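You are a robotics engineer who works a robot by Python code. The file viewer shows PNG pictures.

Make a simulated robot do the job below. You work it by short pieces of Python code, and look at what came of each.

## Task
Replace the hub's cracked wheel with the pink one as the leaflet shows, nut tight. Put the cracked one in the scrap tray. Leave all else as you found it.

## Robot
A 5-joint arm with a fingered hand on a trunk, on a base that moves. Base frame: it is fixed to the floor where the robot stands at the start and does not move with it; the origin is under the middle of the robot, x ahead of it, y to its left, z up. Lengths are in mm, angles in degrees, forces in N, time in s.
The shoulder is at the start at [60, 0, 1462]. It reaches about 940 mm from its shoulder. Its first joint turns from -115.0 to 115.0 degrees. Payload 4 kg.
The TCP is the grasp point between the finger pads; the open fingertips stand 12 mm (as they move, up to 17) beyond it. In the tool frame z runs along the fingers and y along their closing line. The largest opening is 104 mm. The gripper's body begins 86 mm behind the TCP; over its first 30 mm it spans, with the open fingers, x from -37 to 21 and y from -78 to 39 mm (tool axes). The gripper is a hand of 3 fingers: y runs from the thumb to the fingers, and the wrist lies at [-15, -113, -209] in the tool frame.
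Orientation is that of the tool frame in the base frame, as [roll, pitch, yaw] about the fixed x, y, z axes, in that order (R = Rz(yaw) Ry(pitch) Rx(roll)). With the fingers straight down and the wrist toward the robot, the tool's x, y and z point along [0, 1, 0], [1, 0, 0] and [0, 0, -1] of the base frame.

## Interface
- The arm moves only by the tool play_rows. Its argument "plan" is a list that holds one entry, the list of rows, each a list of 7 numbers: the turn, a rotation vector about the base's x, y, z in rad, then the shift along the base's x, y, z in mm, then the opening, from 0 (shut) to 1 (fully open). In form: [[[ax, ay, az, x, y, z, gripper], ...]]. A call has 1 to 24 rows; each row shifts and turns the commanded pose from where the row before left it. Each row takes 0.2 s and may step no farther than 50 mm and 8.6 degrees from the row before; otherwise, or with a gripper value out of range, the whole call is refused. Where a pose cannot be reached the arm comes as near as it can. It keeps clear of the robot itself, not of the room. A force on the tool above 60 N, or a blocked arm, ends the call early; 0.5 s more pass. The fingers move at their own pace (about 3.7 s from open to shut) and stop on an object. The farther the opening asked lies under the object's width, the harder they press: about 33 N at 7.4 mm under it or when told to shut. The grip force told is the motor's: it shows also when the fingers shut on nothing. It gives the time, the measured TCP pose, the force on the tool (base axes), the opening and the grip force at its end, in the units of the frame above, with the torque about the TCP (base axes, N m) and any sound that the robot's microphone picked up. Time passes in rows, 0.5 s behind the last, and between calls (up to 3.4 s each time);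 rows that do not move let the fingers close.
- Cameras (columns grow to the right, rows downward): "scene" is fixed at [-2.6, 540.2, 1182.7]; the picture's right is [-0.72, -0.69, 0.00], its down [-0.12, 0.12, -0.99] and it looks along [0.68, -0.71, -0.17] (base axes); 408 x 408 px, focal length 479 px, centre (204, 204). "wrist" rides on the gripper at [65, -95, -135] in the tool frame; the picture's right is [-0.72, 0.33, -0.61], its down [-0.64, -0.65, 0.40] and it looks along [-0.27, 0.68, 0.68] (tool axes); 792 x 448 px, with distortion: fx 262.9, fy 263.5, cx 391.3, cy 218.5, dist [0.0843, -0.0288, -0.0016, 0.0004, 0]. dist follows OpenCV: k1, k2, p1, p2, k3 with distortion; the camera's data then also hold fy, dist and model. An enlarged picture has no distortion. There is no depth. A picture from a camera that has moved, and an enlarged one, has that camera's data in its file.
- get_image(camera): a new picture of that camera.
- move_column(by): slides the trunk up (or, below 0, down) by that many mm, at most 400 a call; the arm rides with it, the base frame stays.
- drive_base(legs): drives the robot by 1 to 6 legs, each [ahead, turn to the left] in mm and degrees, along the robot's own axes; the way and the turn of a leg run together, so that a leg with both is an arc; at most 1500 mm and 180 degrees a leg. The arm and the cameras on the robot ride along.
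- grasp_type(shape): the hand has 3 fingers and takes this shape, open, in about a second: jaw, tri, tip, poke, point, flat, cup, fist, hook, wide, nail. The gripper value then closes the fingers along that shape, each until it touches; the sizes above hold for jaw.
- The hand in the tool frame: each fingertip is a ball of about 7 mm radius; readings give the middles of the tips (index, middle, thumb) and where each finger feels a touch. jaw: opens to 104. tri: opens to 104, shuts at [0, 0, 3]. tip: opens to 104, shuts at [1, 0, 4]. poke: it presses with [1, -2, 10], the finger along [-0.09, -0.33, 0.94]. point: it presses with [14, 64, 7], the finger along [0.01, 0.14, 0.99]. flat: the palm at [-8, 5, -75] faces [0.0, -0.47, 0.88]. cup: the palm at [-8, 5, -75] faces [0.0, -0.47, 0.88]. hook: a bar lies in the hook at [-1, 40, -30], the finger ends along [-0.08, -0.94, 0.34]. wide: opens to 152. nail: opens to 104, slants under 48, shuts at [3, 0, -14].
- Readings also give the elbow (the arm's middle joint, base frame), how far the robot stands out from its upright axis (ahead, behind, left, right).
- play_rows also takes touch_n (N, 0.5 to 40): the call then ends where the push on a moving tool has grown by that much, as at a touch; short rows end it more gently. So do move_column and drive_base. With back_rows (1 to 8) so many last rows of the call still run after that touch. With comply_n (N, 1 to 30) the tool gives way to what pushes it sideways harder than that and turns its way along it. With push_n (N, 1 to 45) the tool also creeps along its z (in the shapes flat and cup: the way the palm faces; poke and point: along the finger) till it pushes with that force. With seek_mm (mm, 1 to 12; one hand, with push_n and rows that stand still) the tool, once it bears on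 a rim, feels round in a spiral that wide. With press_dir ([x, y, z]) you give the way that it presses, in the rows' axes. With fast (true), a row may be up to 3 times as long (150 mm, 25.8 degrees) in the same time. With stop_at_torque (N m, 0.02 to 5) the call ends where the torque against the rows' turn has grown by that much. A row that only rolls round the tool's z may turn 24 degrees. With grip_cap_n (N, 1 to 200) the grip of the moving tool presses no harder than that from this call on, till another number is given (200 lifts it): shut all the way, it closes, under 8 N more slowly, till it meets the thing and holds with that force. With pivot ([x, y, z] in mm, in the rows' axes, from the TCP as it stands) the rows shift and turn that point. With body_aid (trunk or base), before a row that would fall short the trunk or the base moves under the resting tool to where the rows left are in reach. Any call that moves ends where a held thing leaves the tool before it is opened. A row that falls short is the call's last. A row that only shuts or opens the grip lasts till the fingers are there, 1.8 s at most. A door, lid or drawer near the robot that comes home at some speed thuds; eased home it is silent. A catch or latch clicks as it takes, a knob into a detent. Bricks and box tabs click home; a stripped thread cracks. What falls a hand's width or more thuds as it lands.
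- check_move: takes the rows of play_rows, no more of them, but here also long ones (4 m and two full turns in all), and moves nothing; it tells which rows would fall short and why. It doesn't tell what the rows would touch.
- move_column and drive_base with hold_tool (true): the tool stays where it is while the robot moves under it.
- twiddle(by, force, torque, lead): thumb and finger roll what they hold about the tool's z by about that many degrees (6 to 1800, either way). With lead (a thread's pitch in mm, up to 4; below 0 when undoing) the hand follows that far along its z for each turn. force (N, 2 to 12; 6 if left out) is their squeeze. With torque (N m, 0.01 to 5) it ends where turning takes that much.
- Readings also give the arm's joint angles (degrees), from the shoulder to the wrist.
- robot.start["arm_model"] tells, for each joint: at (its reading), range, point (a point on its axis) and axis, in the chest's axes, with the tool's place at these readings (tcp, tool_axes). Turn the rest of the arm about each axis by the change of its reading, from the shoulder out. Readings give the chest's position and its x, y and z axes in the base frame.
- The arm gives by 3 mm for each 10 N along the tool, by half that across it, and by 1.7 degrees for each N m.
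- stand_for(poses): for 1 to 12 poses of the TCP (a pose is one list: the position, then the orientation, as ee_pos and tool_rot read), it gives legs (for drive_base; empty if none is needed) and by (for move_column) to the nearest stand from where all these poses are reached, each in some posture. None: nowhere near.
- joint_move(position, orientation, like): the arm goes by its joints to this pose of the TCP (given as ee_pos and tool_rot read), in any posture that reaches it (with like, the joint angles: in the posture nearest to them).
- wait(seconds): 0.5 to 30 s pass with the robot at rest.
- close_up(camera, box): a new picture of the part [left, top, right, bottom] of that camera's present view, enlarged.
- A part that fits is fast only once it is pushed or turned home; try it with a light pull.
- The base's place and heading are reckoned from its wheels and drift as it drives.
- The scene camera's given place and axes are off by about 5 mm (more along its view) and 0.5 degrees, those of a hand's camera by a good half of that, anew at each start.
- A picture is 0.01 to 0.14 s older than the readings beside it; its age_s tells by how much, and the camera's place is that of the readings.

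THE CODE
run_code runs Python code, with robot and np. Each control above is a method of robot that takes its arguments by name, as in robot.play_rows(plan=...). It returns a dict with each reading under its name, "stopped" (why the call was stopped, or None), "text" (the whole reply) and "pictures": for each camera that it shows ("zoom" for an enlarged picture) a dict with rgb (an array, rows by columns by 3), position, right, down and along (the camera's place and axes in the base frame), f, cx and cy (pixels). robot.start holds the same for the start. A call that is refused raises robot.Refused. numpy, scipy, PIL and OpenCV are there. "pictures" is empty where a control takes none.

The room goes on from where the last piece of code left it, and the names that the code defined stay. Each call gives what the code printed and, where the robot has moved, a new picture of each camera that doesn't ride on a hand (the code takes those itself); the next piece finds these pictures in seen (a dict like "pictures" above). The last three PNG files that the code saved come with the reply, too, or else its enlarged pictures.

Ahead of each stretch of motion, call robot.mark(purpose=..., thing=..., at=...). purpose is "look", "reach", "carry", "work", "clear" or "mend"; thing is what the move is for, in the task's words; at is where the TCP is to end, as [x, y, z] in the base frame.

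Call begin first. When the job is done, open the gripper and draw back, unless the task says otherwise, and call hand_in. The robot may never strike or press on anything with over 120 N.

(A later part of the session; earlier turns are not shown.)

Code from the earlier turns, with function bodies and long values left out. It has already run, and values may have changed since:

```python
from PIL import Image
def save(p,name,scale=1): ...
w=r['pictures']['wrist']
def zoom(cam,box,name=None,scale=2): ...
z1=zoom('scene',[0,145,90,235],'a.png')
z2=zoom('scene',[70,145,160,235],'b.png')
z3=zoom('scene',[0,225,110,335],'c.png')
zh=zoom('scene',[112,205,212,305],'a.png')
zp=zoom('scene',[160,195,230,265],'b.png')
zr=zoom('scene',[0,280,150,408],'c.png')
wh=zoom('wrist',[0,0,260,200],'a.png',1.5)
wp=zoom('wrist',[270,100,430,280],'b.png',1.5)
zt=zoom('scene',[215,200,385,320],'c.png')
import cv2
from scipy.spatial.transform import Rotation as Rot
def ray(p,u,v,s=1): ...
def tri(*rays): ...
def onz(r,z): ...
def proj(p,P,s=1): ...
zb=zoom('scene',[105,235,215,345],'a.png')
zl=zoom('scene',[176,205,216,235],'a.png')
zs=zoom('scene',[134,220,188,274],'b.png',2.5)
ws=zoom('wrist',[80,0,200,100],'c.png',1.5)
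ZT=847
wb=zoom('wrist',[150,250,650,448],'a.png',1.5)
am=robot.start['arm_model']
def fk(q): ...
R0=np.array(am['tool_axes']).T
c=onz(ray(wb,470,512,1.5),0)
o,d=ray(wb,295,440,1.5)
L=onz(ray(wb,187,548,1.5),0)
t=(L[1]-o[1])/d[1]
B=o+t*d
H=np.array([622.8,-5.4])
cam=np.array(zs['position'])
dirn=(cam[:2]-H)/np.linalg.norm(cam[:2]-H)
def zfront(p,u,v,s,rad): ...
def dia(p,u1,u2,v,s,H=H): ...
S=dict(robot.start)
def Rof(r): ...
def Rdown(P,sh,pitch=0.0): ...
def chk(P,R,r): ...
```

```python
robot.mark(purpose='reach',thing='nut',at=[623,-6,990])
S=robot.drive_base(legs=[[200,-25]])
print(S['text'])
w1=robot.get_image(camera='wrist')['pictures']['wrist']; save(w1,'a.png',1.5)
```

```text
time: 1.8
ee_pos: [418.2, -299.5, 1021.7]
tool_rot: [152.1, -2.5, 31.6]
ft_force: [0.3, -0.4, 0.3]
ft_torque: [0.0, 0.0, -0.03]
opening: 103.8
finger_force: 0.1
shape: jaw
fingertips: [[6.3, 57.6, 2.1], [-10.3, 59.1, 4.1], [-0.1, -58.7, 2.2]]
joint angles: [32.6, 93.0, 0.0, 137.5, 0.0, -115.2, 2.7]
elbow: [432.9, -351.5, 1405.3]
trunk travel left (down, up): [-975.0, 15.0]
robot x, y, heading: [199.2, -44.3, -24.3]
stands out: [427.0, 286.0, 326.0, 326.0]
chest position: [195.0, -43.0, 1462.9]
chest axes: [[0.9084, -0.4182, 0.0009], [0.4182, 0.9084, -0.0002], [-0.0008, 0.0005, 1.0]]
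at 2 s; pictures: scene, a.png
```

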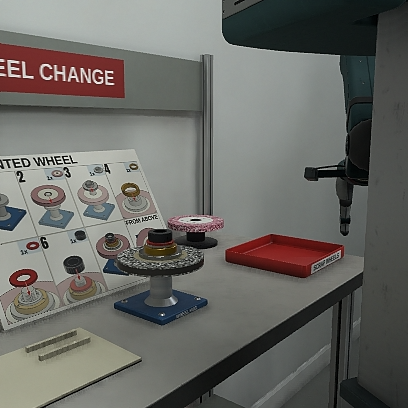

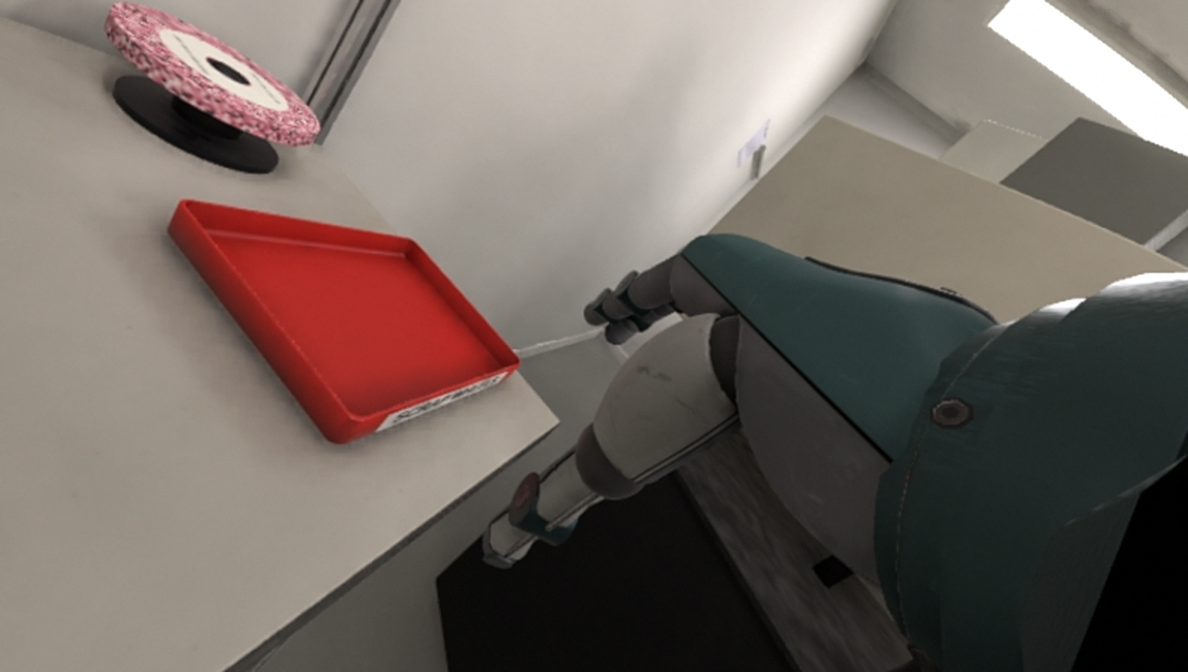

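```python
wp1=zoom('wrist',[50,0,250,130],'a.png',1.5)
wt1=zoom('wrist',[90,110,390,310],'b.png',1.5)
print('pink',tri(ray(w1,228,70,1.5),ray(zp,417,290,2),ray(wp,531,149,1.5)))
RD=Rot.from_matrix([[0,1,0],[1,0,0],[0,0,-1]])
AX=np.array([0,0.6018,0.7986]); OFF=np.array([15.05,113.47,209.23])
def shoulder(r): return np.array(r['chest position'])+60*np.array(r['chest axes'][0])
def Rman(P,sh,pitch=0.,roll=0.):
    Rl=Rot.from_euler('y',-np.radians(pitch))*RD*Rot.from_rotvec(AX*np.radians(roll))
    lat=Rl.apply(OFF)[1]
    d=np.array(P[:2])-sh[:2]
    yaw=np.arctan2(d[1],d[0])-np.arcsin(lat/np.linalg.norm(d))
    return Rot.from_euler('z',yaw)*Rl
def decomp(R):
    a=R.apply(AX); yaw=np.arctan2(a[1],a[0])
    pitch=np.degrees(np.arcsin(a[2]))+np.degrees(np.arcsin(AX[2]))
    Rr=(Rot.from_euler('z',yaw)*Rot.from_euler('y',-np.radians(pitch))*RD).inv()*R
    return np.degrees(yaw),pitch,np.degrees(Rr.as_rotvec()@AX)
print(decomp(Rof(S)),shoulder(S))
y,p,ro=decomp(Rof(S)); print(np.degrees((Rman(S['ee_pos'],shoulder(S),p,ro)*Rof(S).inv()).as_rotvec()))
def rows_from(states,r,P0=None,R0=None):
    # states: list of (x,y,z,pitch,roll,grip)
    sh=shoulder(r); P=np.array(r['ee_pos'] if P0 is None else P0,float); R=Rof(r) if R0 is None else R0; rows=[]
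    for s in states:
        Q=np.array(s[:3],float); Rn=Rman(Q,sh,s[3],s[4])
        rows.append([*map(float,(Rn*R.inv()).as_rotvec()),*map(float,Q-P),float(np.clip(s[5],0,1))]); P,R=Q,Rn
    return rows
def path(r,wps,g0,step=40,astep=6.5,ease=True,rnd=0):
    # wps: (x,y,z,pitch,grip); corners rounded by rnd passes
    _,p,ro=decomp(Rof(r))
    K=np.array([[*r['ee_pos'],p,ro,g0]]+[[w_[0],w_[1],w_[2],w_[3],0,w_[4]] for w_ in wps],float)
    for _ in range(rnd):
        N=[K[0]]
        for i in range(len(K)-1):
            if i>0: N.append(.75*K[i]+.25*K[i+1])
            if i<len(K)-2: N.append(.25*K[i]+.75*K[i+1])
        N.append(K[-1]); K=np.array(N)
    sh=shoulder(r); Rs=[Rman(k[:3],sh,k[3],k[4]) for k in K]
    c=[max(np.linalg.norm(K[i+1,:3]-K[i,:3])/step,np.degrees((Rs[i+1]*Rs[i].inv()).magnitude())/astep,1e-6) for i in range(len(K)-1)]
    s=np.r_[0,np.cumsum(c)]; n=int(np.ceil(s[-1]))+(2 if ease else 0)
    v=np.ones(n)
    if ease and n>=4: v[0]=v[-1]=.35; v[1]=v[-2]=.75
    t=np.cumsum(v)/v.sum()*s[-1]
    return np.array([np.interp(t,s,K[:,j]) for j in range(6)]).T
def show(r):
    print({k:r.get(k) for k in ('stopped','time','ee_pos','tool_rot','ft_force','ft_torque','opening','finger_force','fingertips')}, np.round(decomp(Rof(r)),2))
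st=path(S,[(520,-190,1045,12,1),(622,-6,1045,0,1)],1,rnd=2)
print(st); rows=rows_from(st,S)
print(robot.check_move(plan=[rows])['text'])
```

```text
pink (array([ 908.81, -385.74,  917.74]), [2.3, 2.8, 2.7])
(np.float64(-57.229477423621844), np.float64(27.923700818709992), np.float64(2.7601962862749283)) [ 249.5   -68.09 1462.95]
[ 0.    0.   -0.03]
[[ 424.13 -293.12 1023.06   27.      2.6     1.  ]
 [ 436.83 -279.46 1025.96   25.01    2.26    1.  ]
 [ 453.77 -261.24 1029.84   22.36    1.8     1.  ]
 [ 470.71 -243.02 1033.72   19.71    1.34    1.  ]
 [ 487.18 -223.6  1036.95   17.23    0.95    1.  ]
 [ 503.46 -203.7  1039.93   14.8     0.6     1.  ]
 [ 519.39 -181.6  1042.02   12.58    0.35    1.  ]
 [ 535.21 -158.28 1043.66   10.44    0.16    1.  ]
 [ 551.06 -132.   1044.38    8.45    0.07    1.  ]
 [ 567.17 -104.92 1045.      6.45    0.      1.  ]
 [ 584.85  -73.01 1045.      4.37    0.      1.  ]
 [ 602.54  -41.1  1045.      2.29    0.      1.  ]
 [ 615.81  -17.17 1045.      0.73    0.      1.  ]
 [ 622.     -6.   1045.      0.      0.      1.  ]]
every row is in reach
fingertips at the last pose, as now bent (base frame): [[680.0, 6.0, 1041.0], [683.0, -11.0, 1040.0], [565.0, -14.0, 1043.0]]
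at 2 s; pictures: scene, a.png, b.png
```

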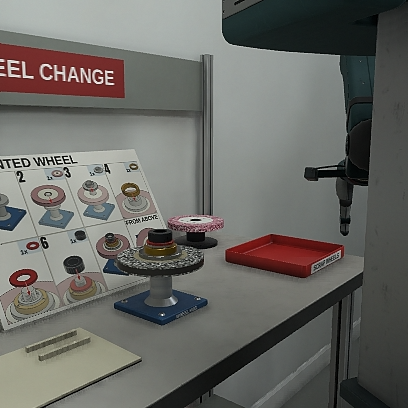

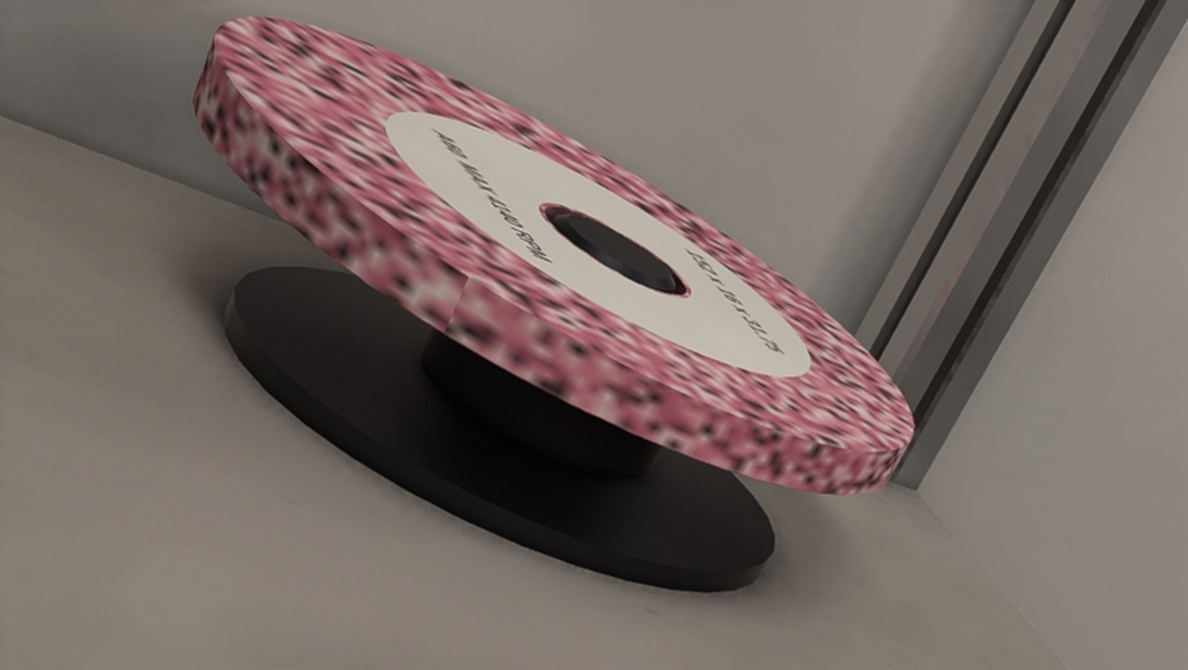

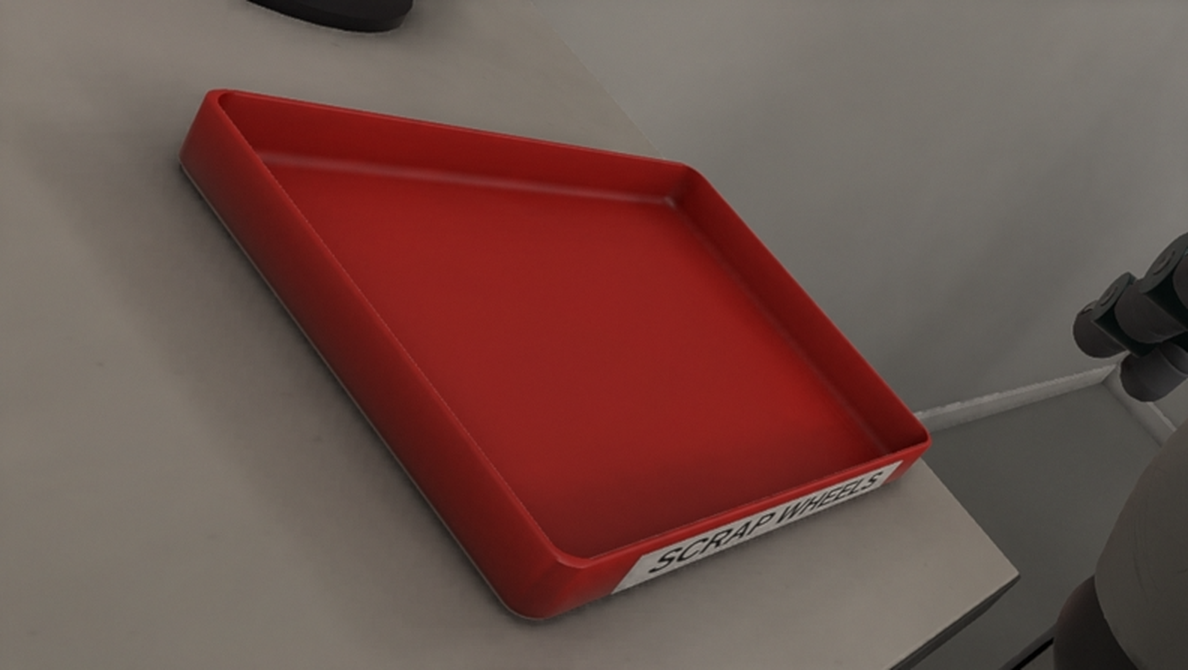

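```python
def ortho(p,C,half,z,res=0.2,rot=0):
    n=int(2*half/res); g=(np.arange(n)-n/2+.5)*res
    U,V=np.meshgrid(g,g)  # picture right = -y, up = +x
    c,s=np.cos(np.radians(rot)),np.sin(np.radians(rot))
    X=-V; Y=-U
    P=np.stack([C[0]+c*X-s*Y,C[1]+s*X+c*Y,np.full_like(U,z)],-1).reshape(-1,3)
    uv=proj(p,P).reshape(n,n,2).astype(np.float32)-0.5
    return cv2.remap(p['rgb'].astype(np.uint8),uv[...,0],uv[...,1],cv2.INTER_CUBIC)
def zoomavg(cam,box,n=4):
    zz=[zoom(cam,box) for _ in range(n)]; z=dict(zz[0]); z['rgb']=np.mean([q['rgb'] for q in zz],0); return z
wl=zoomavg('wrist',[105,15,200,78])
Image.fromarray(ortho(wl,onz(ray(w1,228,70,1.5),916),48,916,0.12,rot=-100)).save('a.png')
```

```text
at 2 s; pictures: a.png
```

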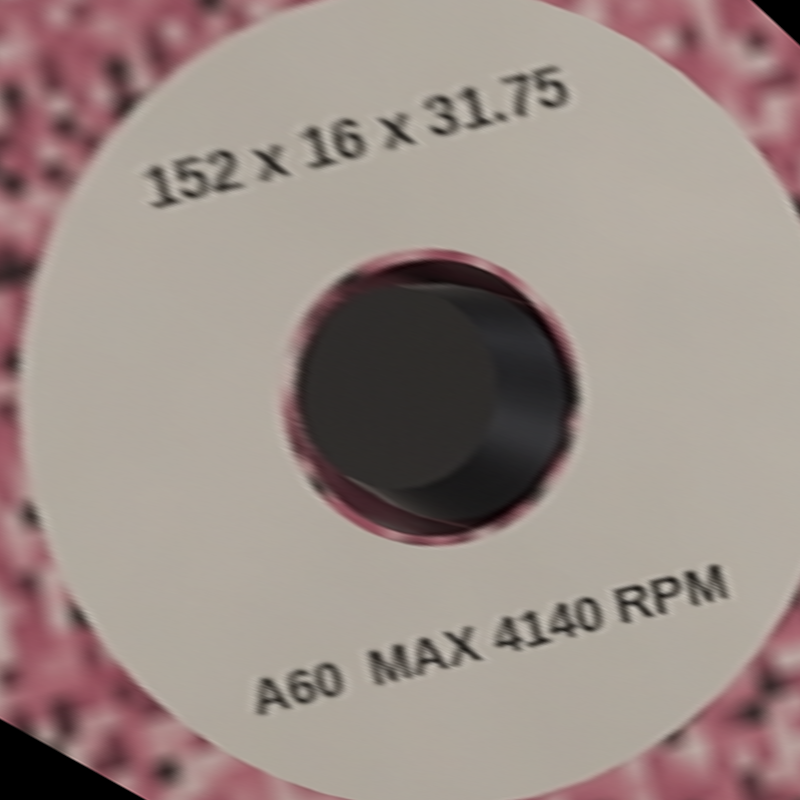

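```python
robot.mark(purpose='reach',thing='nut',at=[620,-5,992])
S=robot.grasp_type(shape='tip'); show(S)
st=path(S,[(520,-190,1042,12,.85),(620,-5,1040,0,.68)],1,rnd=2)
S=robot.play_rows(plan=[rows_from(st,S)]); show(S); print(S['joint angles'])
w2=robot.get_image(camera='wrist')['pictures']['wrist']; save(w2,'a.png',1.5)
s2=zoom('scene',[110,170,210,270],'b.png',2.5); S2=S
```

```text
{'stopped': None, 'time': 2.7, 'ee_pos': [418.7, -301.5, 1021.0], 'tool_rot': [152.2, -2.4, 31.5], 'ft_force': [0.7, -0.4, 0.5], 'ft_torque': [0.0, 0.01, -0.02], 'opening': 98.4, 'finger_force': 0.0, 'fingertips': [[1.0, 58.9, 2.5], [-8.7, -3.0, -45.9], [-0.1, -58.7, 2.2]]} [-57.37  27.82   2.65]
{'stopped': None, 'time': 5.9, 'ee_pos': [620.8, -4.7, 1040.0], 'tool_rot': [-179.9, -0.1, 97.4], 'ft_force': [0.6, -0.4, -1.1], 'ft_torque': [-0.01, 0.0, -0.02], 'opening': 70.9, 'finger_force': 0.0, 'fingertips': [[0.4, 41.1, 4.9], [-9.0, -4.2, -47.8], [0.3, -35.3, 2.8]]} [ 7.53 -0.1   0.17]
[-32.4, 59.3, 0.0, 134.6, 0.0, -50.8, 0.1]
at 6 s; pictures: scene, a.png, b.png
```

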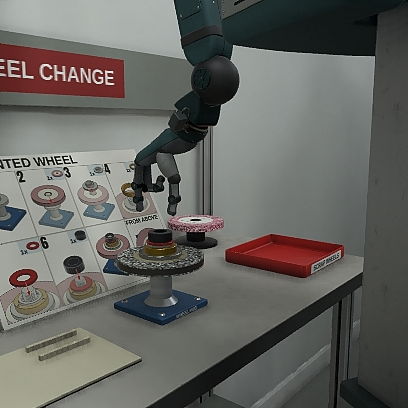

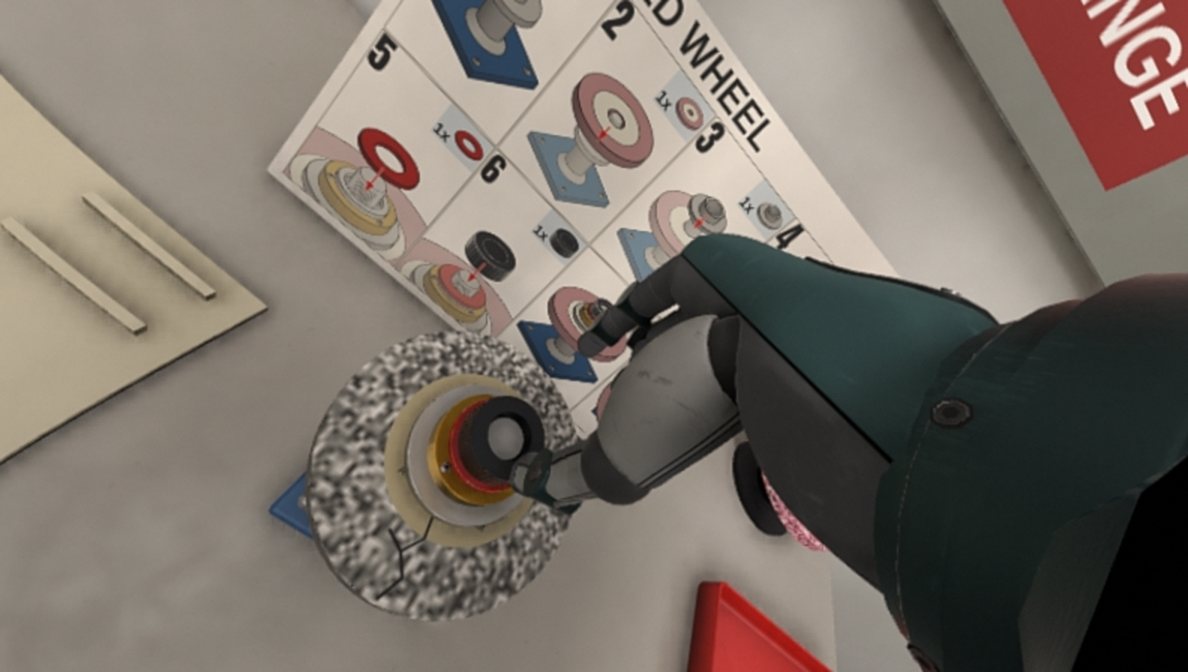

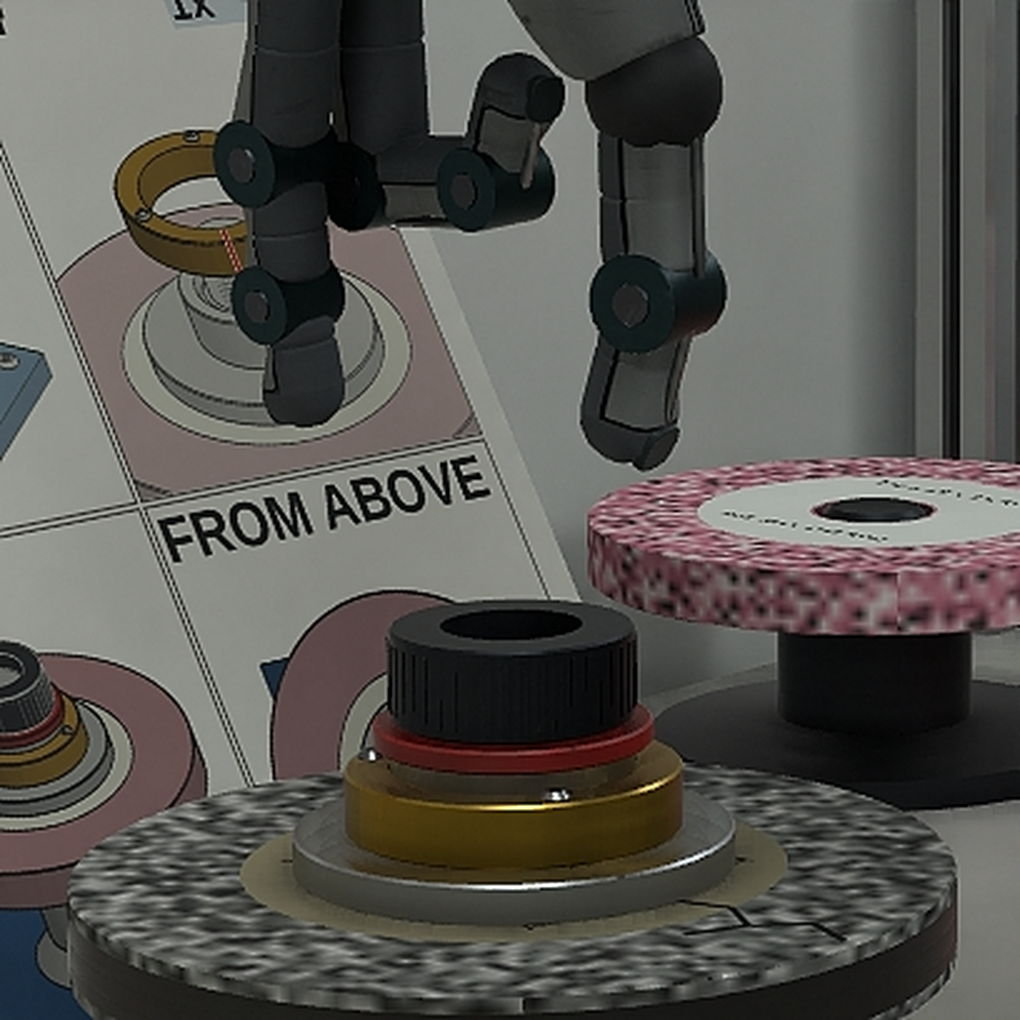

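```python
from scipy.optimize import least_squares
def tips(r): return Rof(r).apply(np.array(r['fingertips']))+r['ee_pos']
def circ(C,rad,n=120):
    t=np.linspace(0,2*np.pi,n); return np.stack([C[0]+rad*np.cos(t),C[1]+rad*np.sin(t),np.full(n,C[2])],1)
def overlay(p,name,s,circles=(),balls=(),pts=()):
    im=np.array(Image.fromarray(p['rgb'].astype(np.uint8)).resize((int(p['rgb'].shape[1]*s),int(p['rgb'].shape[0]*s)),Image.LANCZOS))
    for C,rad in circles:
        for u,v in proj(p,circ(C,rad),s): cv2.circle(im,(int(u),int(v)),1,(0,255,0),-1)
    for B in balls:
        d=B-np.array(p['position']); d/=np.linalg.norm(d); a=np.cross(d,[0,0,1]); a/=np.linalg.norm(a); b=np.cross(d,a)
        t=np.linspace(0,2*np.pi,30)
        for u,v in proj(p,B+7*(np.outer(np.cos(t),a)+np.outer(np.sin(t),b)),s): cv2.circle(im,(int(u),int(v)),1,(0,255,255),-1)
    for Q in pts:
        u,v=proj(p,Q,s)[0]; cv2.drawMarker(im,(int(u),int(v)),(255,255,0),cv2.MARKER_CROSS,12,1)
    Image.fromarray(im).save(name)
wz2=zoomavg('wrist',[190,200,430,430]); ws2=zoomavg('wrist',[255,245,385,365])
print(tips(S))
overlay(wz2,'a.png',2,balls=tips(S)[[0,2]])
overlay(s2,'b.png',2.5,balls=tips(S)[[0,2]])
overlay(ws2,'c.png',2)
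```

```text
[[ 661.5     1.   1035.03]
 [ 617.89  -14.24 1087.79]
 [ 585.75   -8.94 1037.26]]
at 6 s; pictures: a.png, b.png, c.png
```

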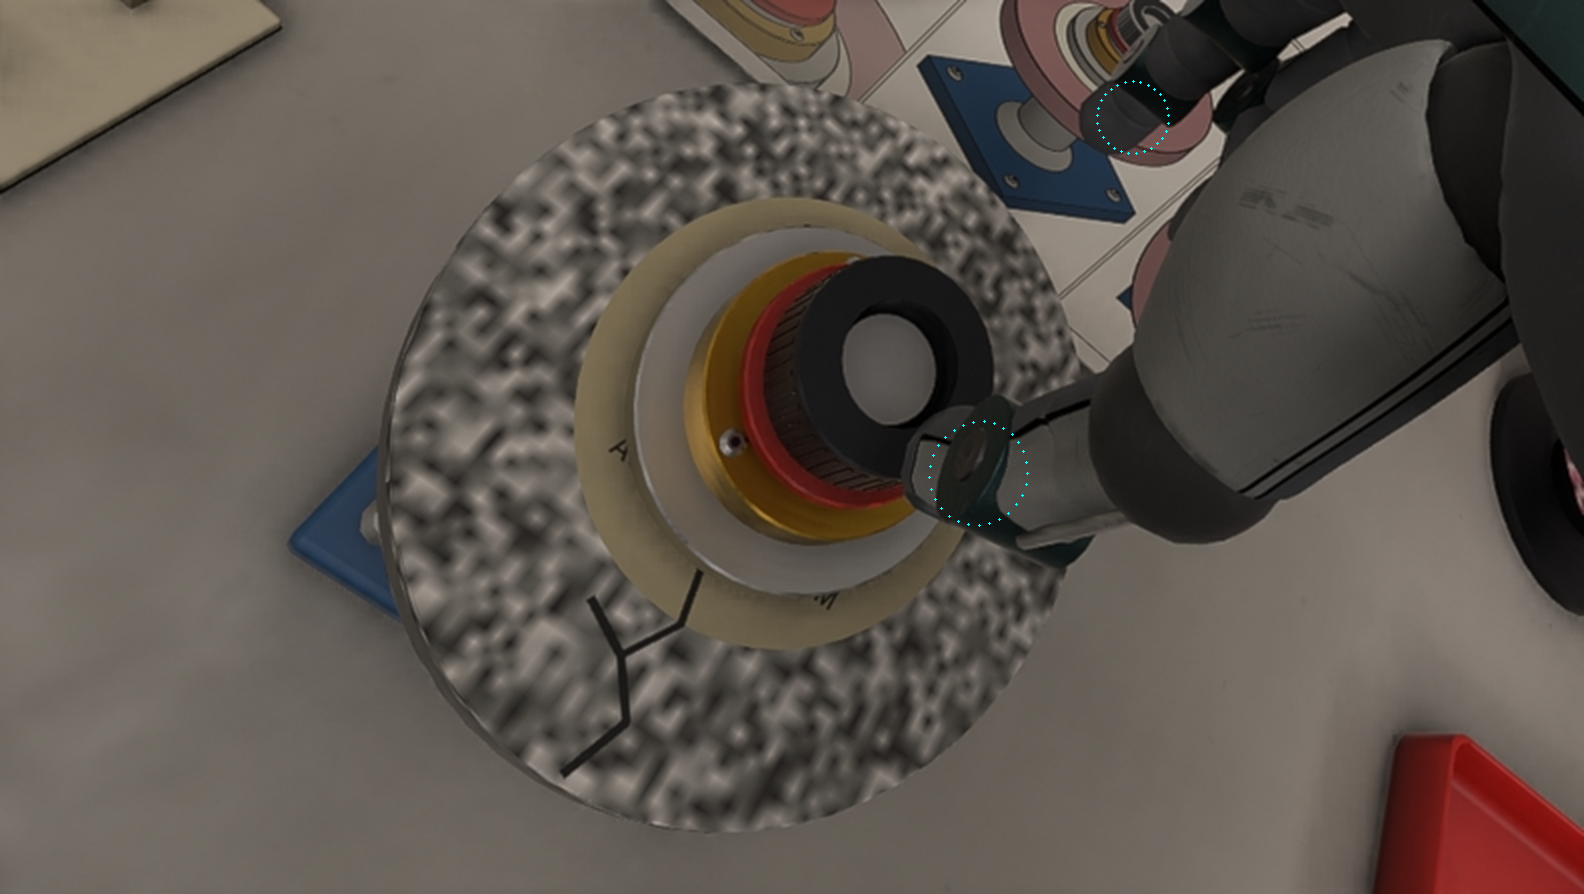

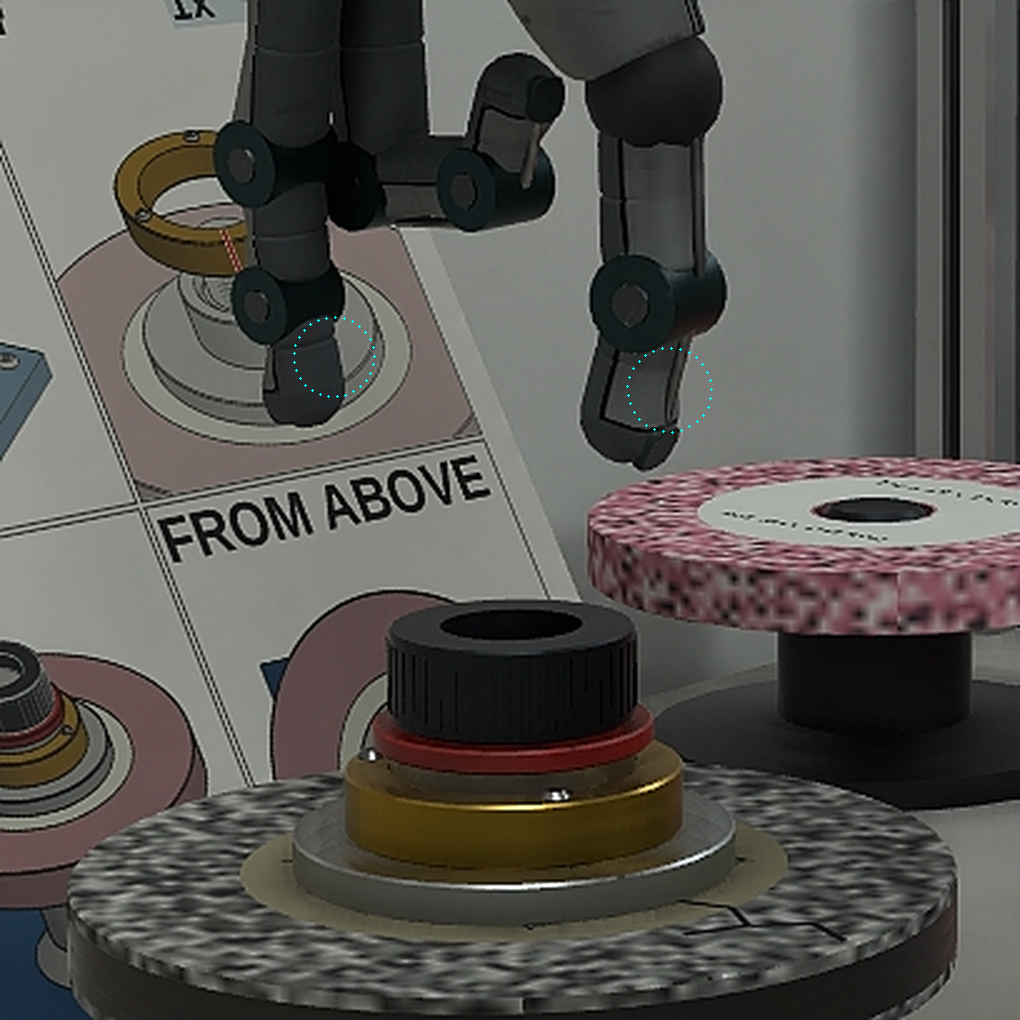

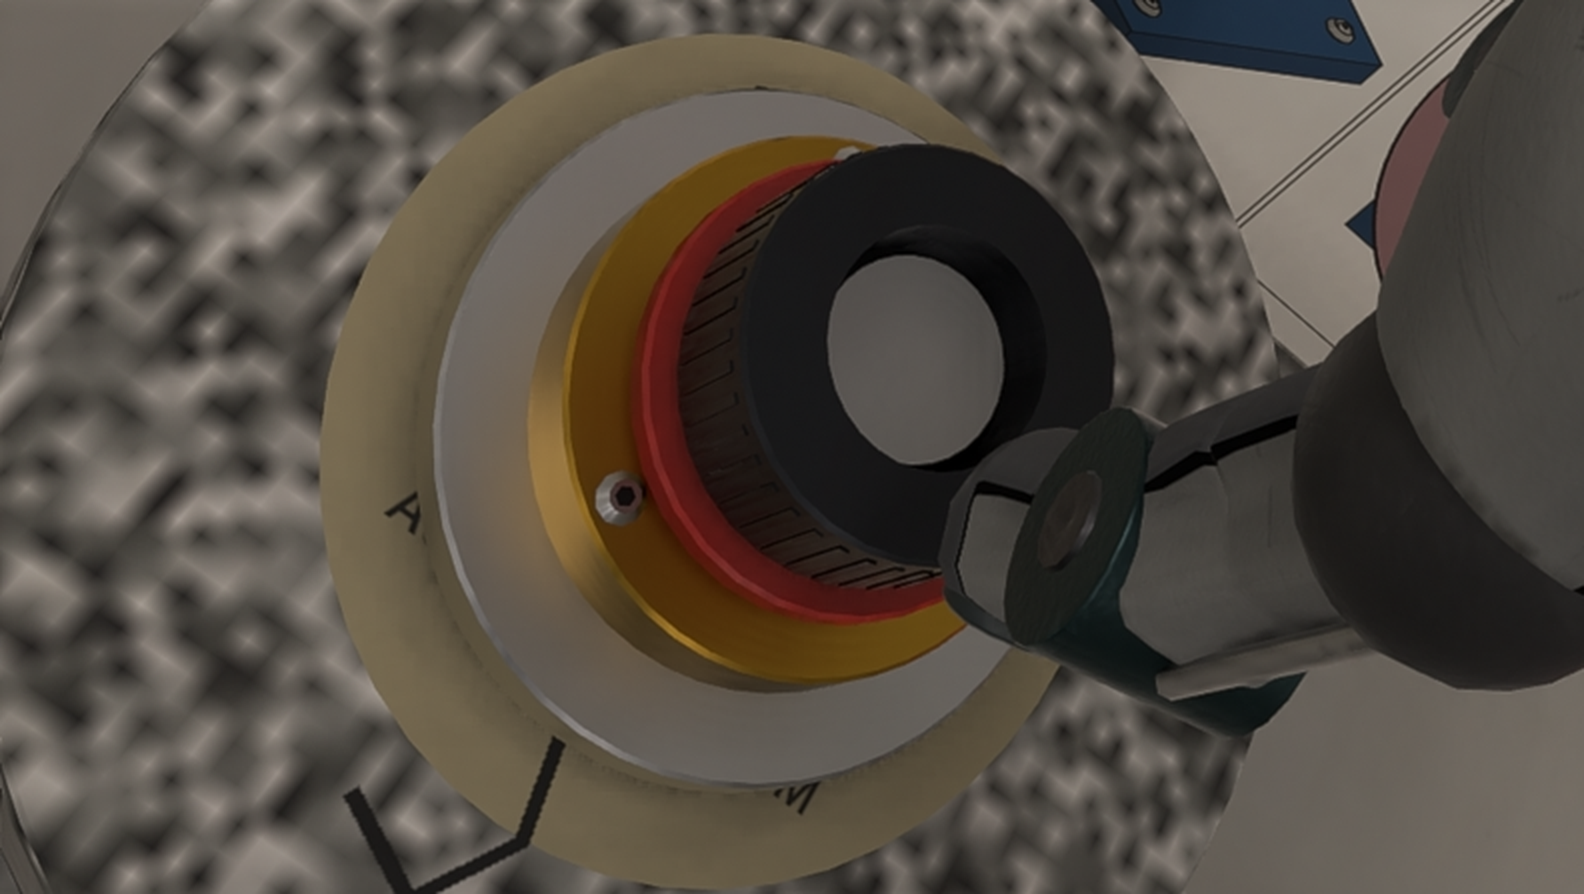

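```python
wheel_pts=[(760,82),(680,91),(600,124),(520,180),(460,247),(418,330),(392,440),(398,545),(428,640),(490,728),(570,793),(650,824),(730,833),(810,821),(900,779),(980,708),(1040,618),(1075,345),(1058,297),(1010,218),(940,146),(862,103)]
nut_pts=[(915,143),(1000,168),(1060,217),(1100,283),(1114,355),(835,168),(785,218),(750,300),(748,390),(775,468),(830,533),(900,563)]
def fitcirc(p,pts,s,rad=None,z=None,x0=(620,-5,950,50)):
    rs=[ray(p,u,v,s) for u,v in pts]
    def f(x):
        zz=z if z is not None else x[2]; rr=rad if rad is not None else x[2]
        return [np.linalg.norm(onz(r_,zz)[:2]-x[:2])-rr for r_ in rs]
    o=least_squares(f,[x0[0],x0[1],x0[2] if z is None else x0[3]]); return o.x,np.std(o.fun)
print(fitcirc(wz2,wheel_pts,2,rad=76))
for zz in (992,995,998): print(zz,fitcirc(ws2,nut_pts,2,z=zz))
# joint fit with camera offsets
def adj(p,dp,dr):
    q=dict(p); B=np.array([p['right'],p['down'],p['along']]).T
    q['position']=np.array(p['position'])+B@dp; B2=B@Rot.from_rotvec(np.radians(dr)).as_matrix()
    q['right'],q['down'],q['along']=B2.T; return q
wm2=zoomavg('wrist',[0,90,220,260]); overlay(wm2,'a.png',2)
zr2=zoomavg('scene',[0,300,100,400]); overlay(zr2,'b.png',2.5)
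wl2=zoomavg('wrist',[260,0,540,200]); overlay(wl2,'c.png',2)
```

```text
(array([613.94,  -1.57, 949.05]), np.float64(0.5498995928610441))
992 (array([613.61,  -2.11,  20.89]), np.float64(0.1983434630699436))
995 (array([612.04,  -1.3 ,  20.54]), np.float64(0.19510608336804822))
998 (array([610.46,  -0.5 ,  20.2 ]), np.float64(0.19186870366613704))
at 6 s; pictures: a.png, b.png, c.png
```

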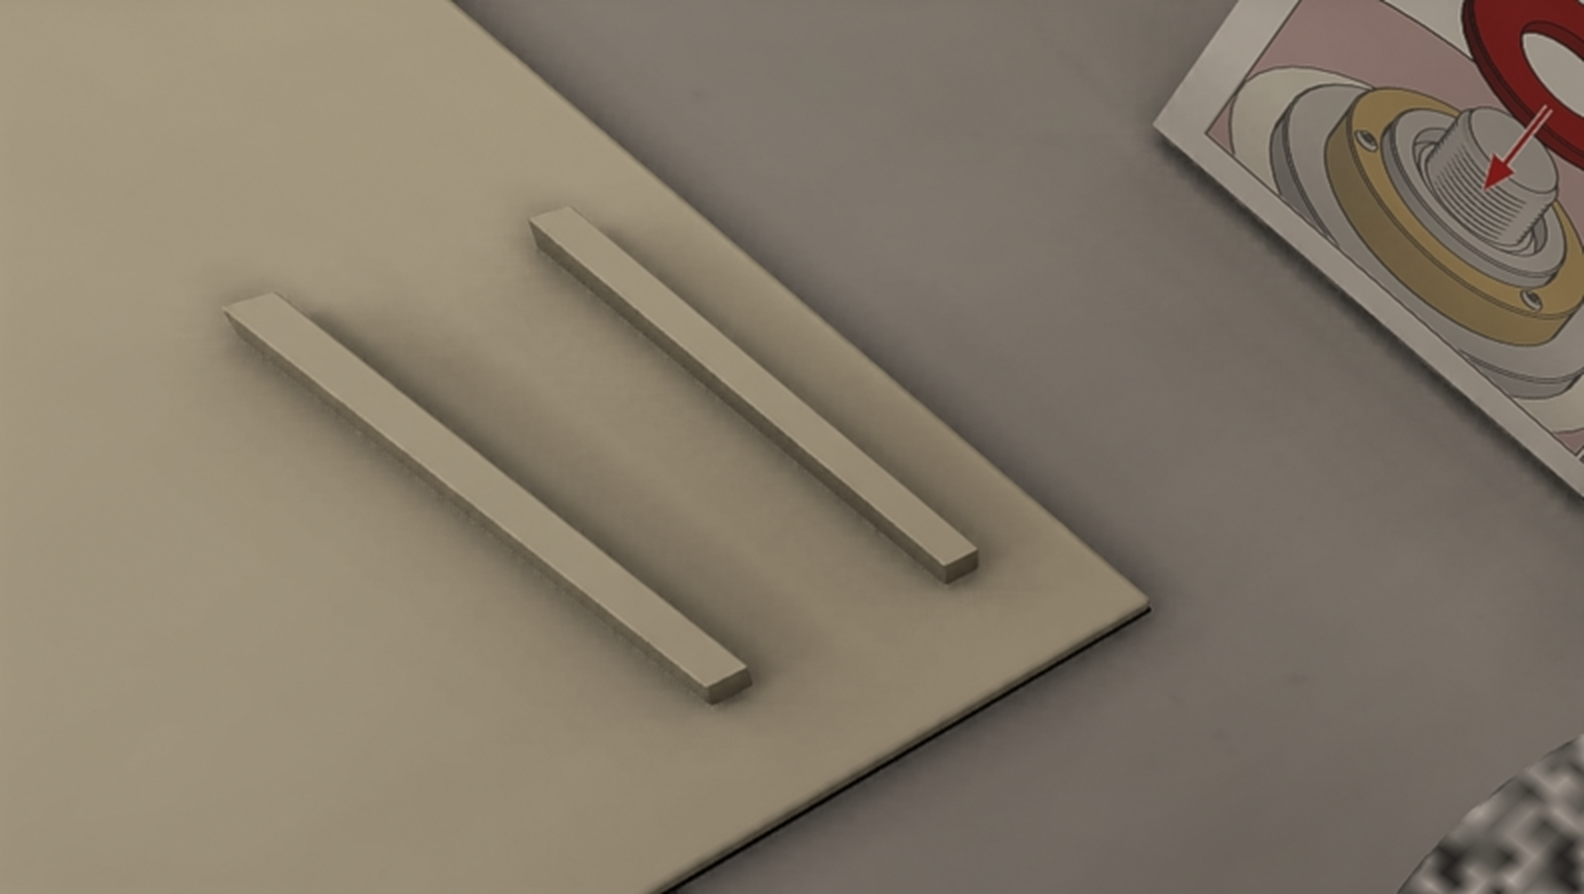

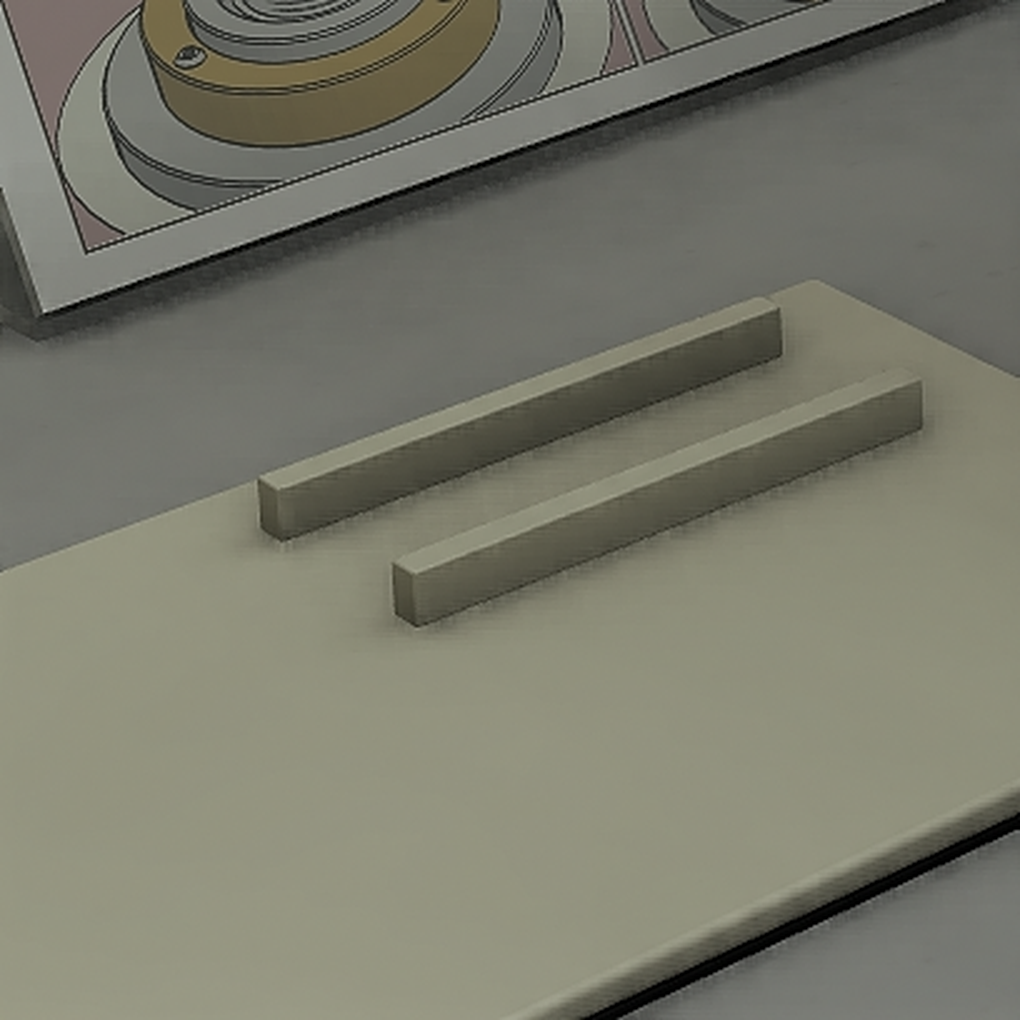

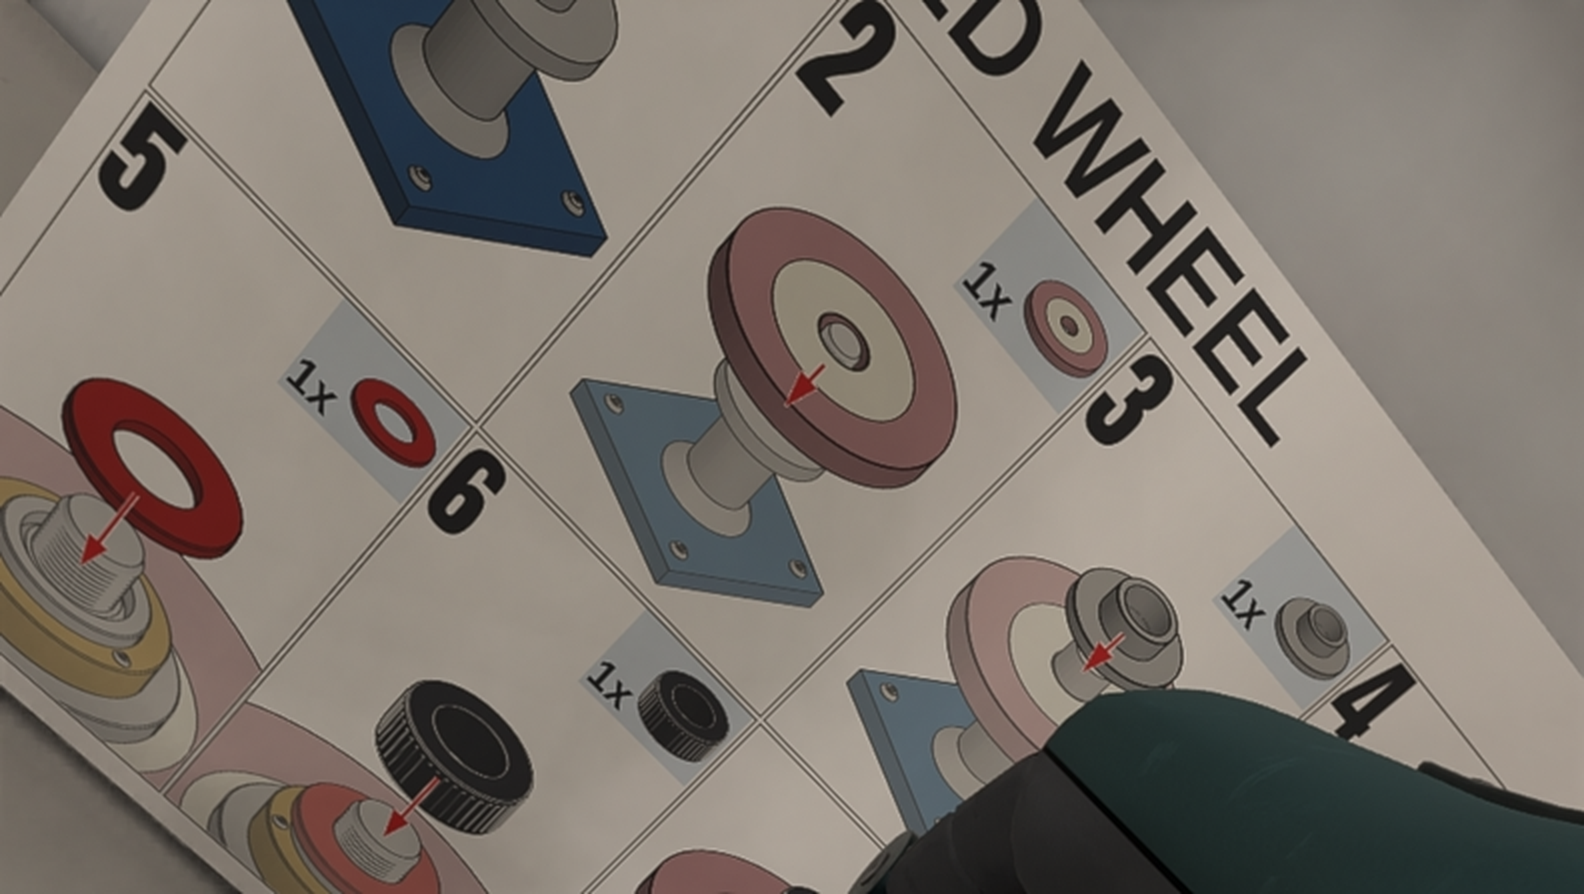

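```python
obs={ # name: [(kind,pic,u,v,scale)]
'r1a':[('w',wm2,529,221,2),('s',zr2,278,488,2.5)],
'r1b':[('w',wm2,941,566,2),('s',zr2,780,307,2.5)],
'r2a':[('w',wm2,222,309,2),('s',zr2,413,573,2.5)],
'r2b':[('w',wm2,705,686,2),('s',zr2,921,379,2.5)],
'lf':[('w',wm2,1206,133,2),('s',zr2,87,252,2.5)],
'lf2':[('w',wm2,1154,124,2),('s',zr2,43,315,2.5)],
'x12':[('w',wl2,476,426,2),('s',z3,281,86,2)],
'x23':[('w',wl2,762,719,2),('s',z3,626,14,2),('s',z2,132,747,2)],
't23':[('w',wl2,1149,336,2),('s',z1,560,200,2)],
't34':[('w',wl2,1391,644,2),('s',z2,292,170,2)],
'bump':[('w',ws2,623,495,2),('s',zs,575,519,2.5),('w0',ws,530,298,1.5)],
'pink':[('w',wp1,617,248,1.5),('s',zl,403,400,2),('w0',wp,532,148,1.5)],
'b1':[('s',zh,697,756,2),('w0',wh,731,556,1.5)],
'b2':[('s',zh,100,778,2),('w0',wh,402,297,1.5)],
'b3':[('s',zb,422,578,2),('w0',wh,330,431,1.5)],
}
names=list(obs); X0=[tri(*[ray(p,u,v,s) for k,p,u,v,s in obs[n]])[0] for n in names]
T2=tips(S2)
def cams(x,k,p):
    if k=='s': return adj(p,x[0:3],x[3:6])
    q=adj(p,x[6:9],x[9:12])
    if k=='w0':
        Rz=Rot.from_euler('z',x[14],degrees=True)
        q['position']=Rz.apply(q['position'])+[x[12],x[13],0]
        for a in('right','down','along'): q[a]=Rz.apply(q[a])
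    return q
def res(x):
    o=list(x[0:3]/6)+list(x[3:6]/.6)+list(x[6:9]/3)+list(x[9:12]/.3)+list(x[12:14]/3)+[x[14]/.4]
    Hc=x[15:17]; zw=x[17]; zn=x[18]; rn=x[19]
    def rr(k,p,u,v,s,P,sig):
        oo,d=ray(cams(x,k,p),u,v,s); return list(np.cross(P-oo,d)/sig)
    for i,n in enumerate(names):
        for k,p,u,v,s in obs[n]: o+=rr(k,p,u,v,s,x[20+3*i:23+3*i],1.5 if n=='pink' else (.8 if k=='w0' else .4))
    o+=rr('s',s2,304,387,2.5,T2[0],.7)+rr('s',s2,628,425,2.5,T2[2],1.2)+rr('w',wz2,1117,119,2,T2[0],.7)+rr('w',wz2,952,463,2,T2[2],1.2)
    c=cams(x,'w',wz2)
    o+=[(np.linalg.norm(onz(ray(c,u,v,2),zw)[:2]-Hc)-76)/.7 for u,v in wheel_pts]
    c=cams(x,'w',ws2)
    o+=[(np.linalg.norm(onz(ray(c,u,v,2),zn)[:2]-Hc)-rn)/.4 for u,v in nut_pts]
    o+=rr('s',zs,494,212,2.5,np.r_[Hc,zn],.3)+rr('w0',ws,714,172,1.5,np.r_[Hc,zn],1)
    c=cams(x,'s',zh)
    for u,sg in((39,1),(750,-1)):
        oo,d=ray(c,u,450,2); d2=d[:2]/np.linalg.norm(d[:2]); e=Hc-oo[:2]; o.append((abs(d2[0]*e[1]-d2[1]*e[0])-76)/.3)
    return np.array(o)
x0=np.r_[np.zeros(15),614,-2,949,992,21,np.ravel(X0)]
sol=least_squares(res,x0,loss='soft_l1'); XB=sol.x
print(XB[:6],XB[6:12],XB[12:15],'hub',XB[15:20],'rms',np.sqrt(np.mean(sol.fun**2)))
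for i,n in enumerate(names): print(n,XB[20+3*i:23+3*i])
C=np.linalg.inv(sol.jac.T@sol.jac); print(np.sqrt(np.diag(C))[15:20])
print(proj(cams(XB,'s',s2),T2[[0,2]],2.5),proj(cams(XB,'w',wz2),T2[[0,2]],2))
```

```text
[ 6.19 -0.85 -0.06  0.26 -0.04  0.12] [ 3.68 -2.19 -5.72 -0.41 -0.01 -0.03] [ 1.87 -0.3   0.24] hub [611.07  -2.77 955.91 999.09  20.79] rms 0.45660346800827417
r1a [606.39 250.85 874.46]
r1b [607.87 171.67 874.53]
r2a [570.32 250.15 874.44]
r2b [572.22 170.79 874.29]
lf [708.76 231.29 872.  ]
lf2 [705.08 240.31 865.82]
x12 [781.82 136.47 986.03]
x23 [789.92  35.6  986.1 ]
t23 [ 854.91   40.41 1099.44]
t34 [ 861.71  -59.97 1099.53]
bump [588.24   8.38 976.2 ]
pink [ 892.22 -376.56  925.92]
b1 [569.25 -51.91 875.19]
b2 [654.03  46.78 875.27]
b3 [561.46  39.91 875.76]
[1.01 0.77 0.95 0.77 0.15]
[[302.76 385.8 ]
 [636.51 418.36]] [[1114.01  119.91]
 [ 959.38  464.43]]
at 6 s; pictures: none, as the robot has not moved
```

```python
def SC(p): return cams(XB,'s',p)
def WC(p): return cams(XB,'w',p)
def go(wps,g0,step=40,rnd=0,ease=True,hold=0,astep=6.5,**kw):
    global S
    st=path(S,wps,g0,step=step,rnd=rnd,ease=ease,astep=astep); rows=rows_from(st,S)
    rows+=[[0,0,0,0,0,0,rows[-1][6]]]*hold
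    S=robot.play_rows(plan=[rows],**kw); show(S); return S
robot.mark(purpose='reach',thing='nut',at=[608.5,-3,996])
go([(610,-3.2,1018,0,.63),(608.5,-3.3,996,0,.6)],.68,step=16,rnd=1)
print(tips(S))
s3=zoom('scene',[128,200,192,264]); overlay(SC(s3),'a.png',2.5,balls=tips(S)[[0,2]])
w3=zoomavg('wrist',[270,180,450,340]); overlay(WC(w3),'b.png',2,balls=tips(S)[[0,2]],circles=[((611.07,-2.77,999.1),20.8),((611.07,-2.77,955.9),76)]); S3=S
```

```text
{'stopped': None, 'time': 7.3, 'ee_pos': [609.0, -2.2, 996.9], 'tool_rot': [-179.9, -0.1, 97.9], 'ft_force': [-0.7, -0.4, -0.5], 'ft_torque': [-0.01, -0.01, -0.01], 'opening': 63.8, 'finger_force': 0.1, 'fingertips': [[0.5, 38.6, 4.1], [-8.7, -4.0, -47.3], [-0.6, -39.1, 3.3]]} [ 8.03 -0.1   0.17]
[[ 647.16    3.61  992.73]
 [ 606.33  -11.44 1044.19]
 [ 570.35   -8.16  993.67]]
at 7 s; pictures: scene, a.png, b.png
```

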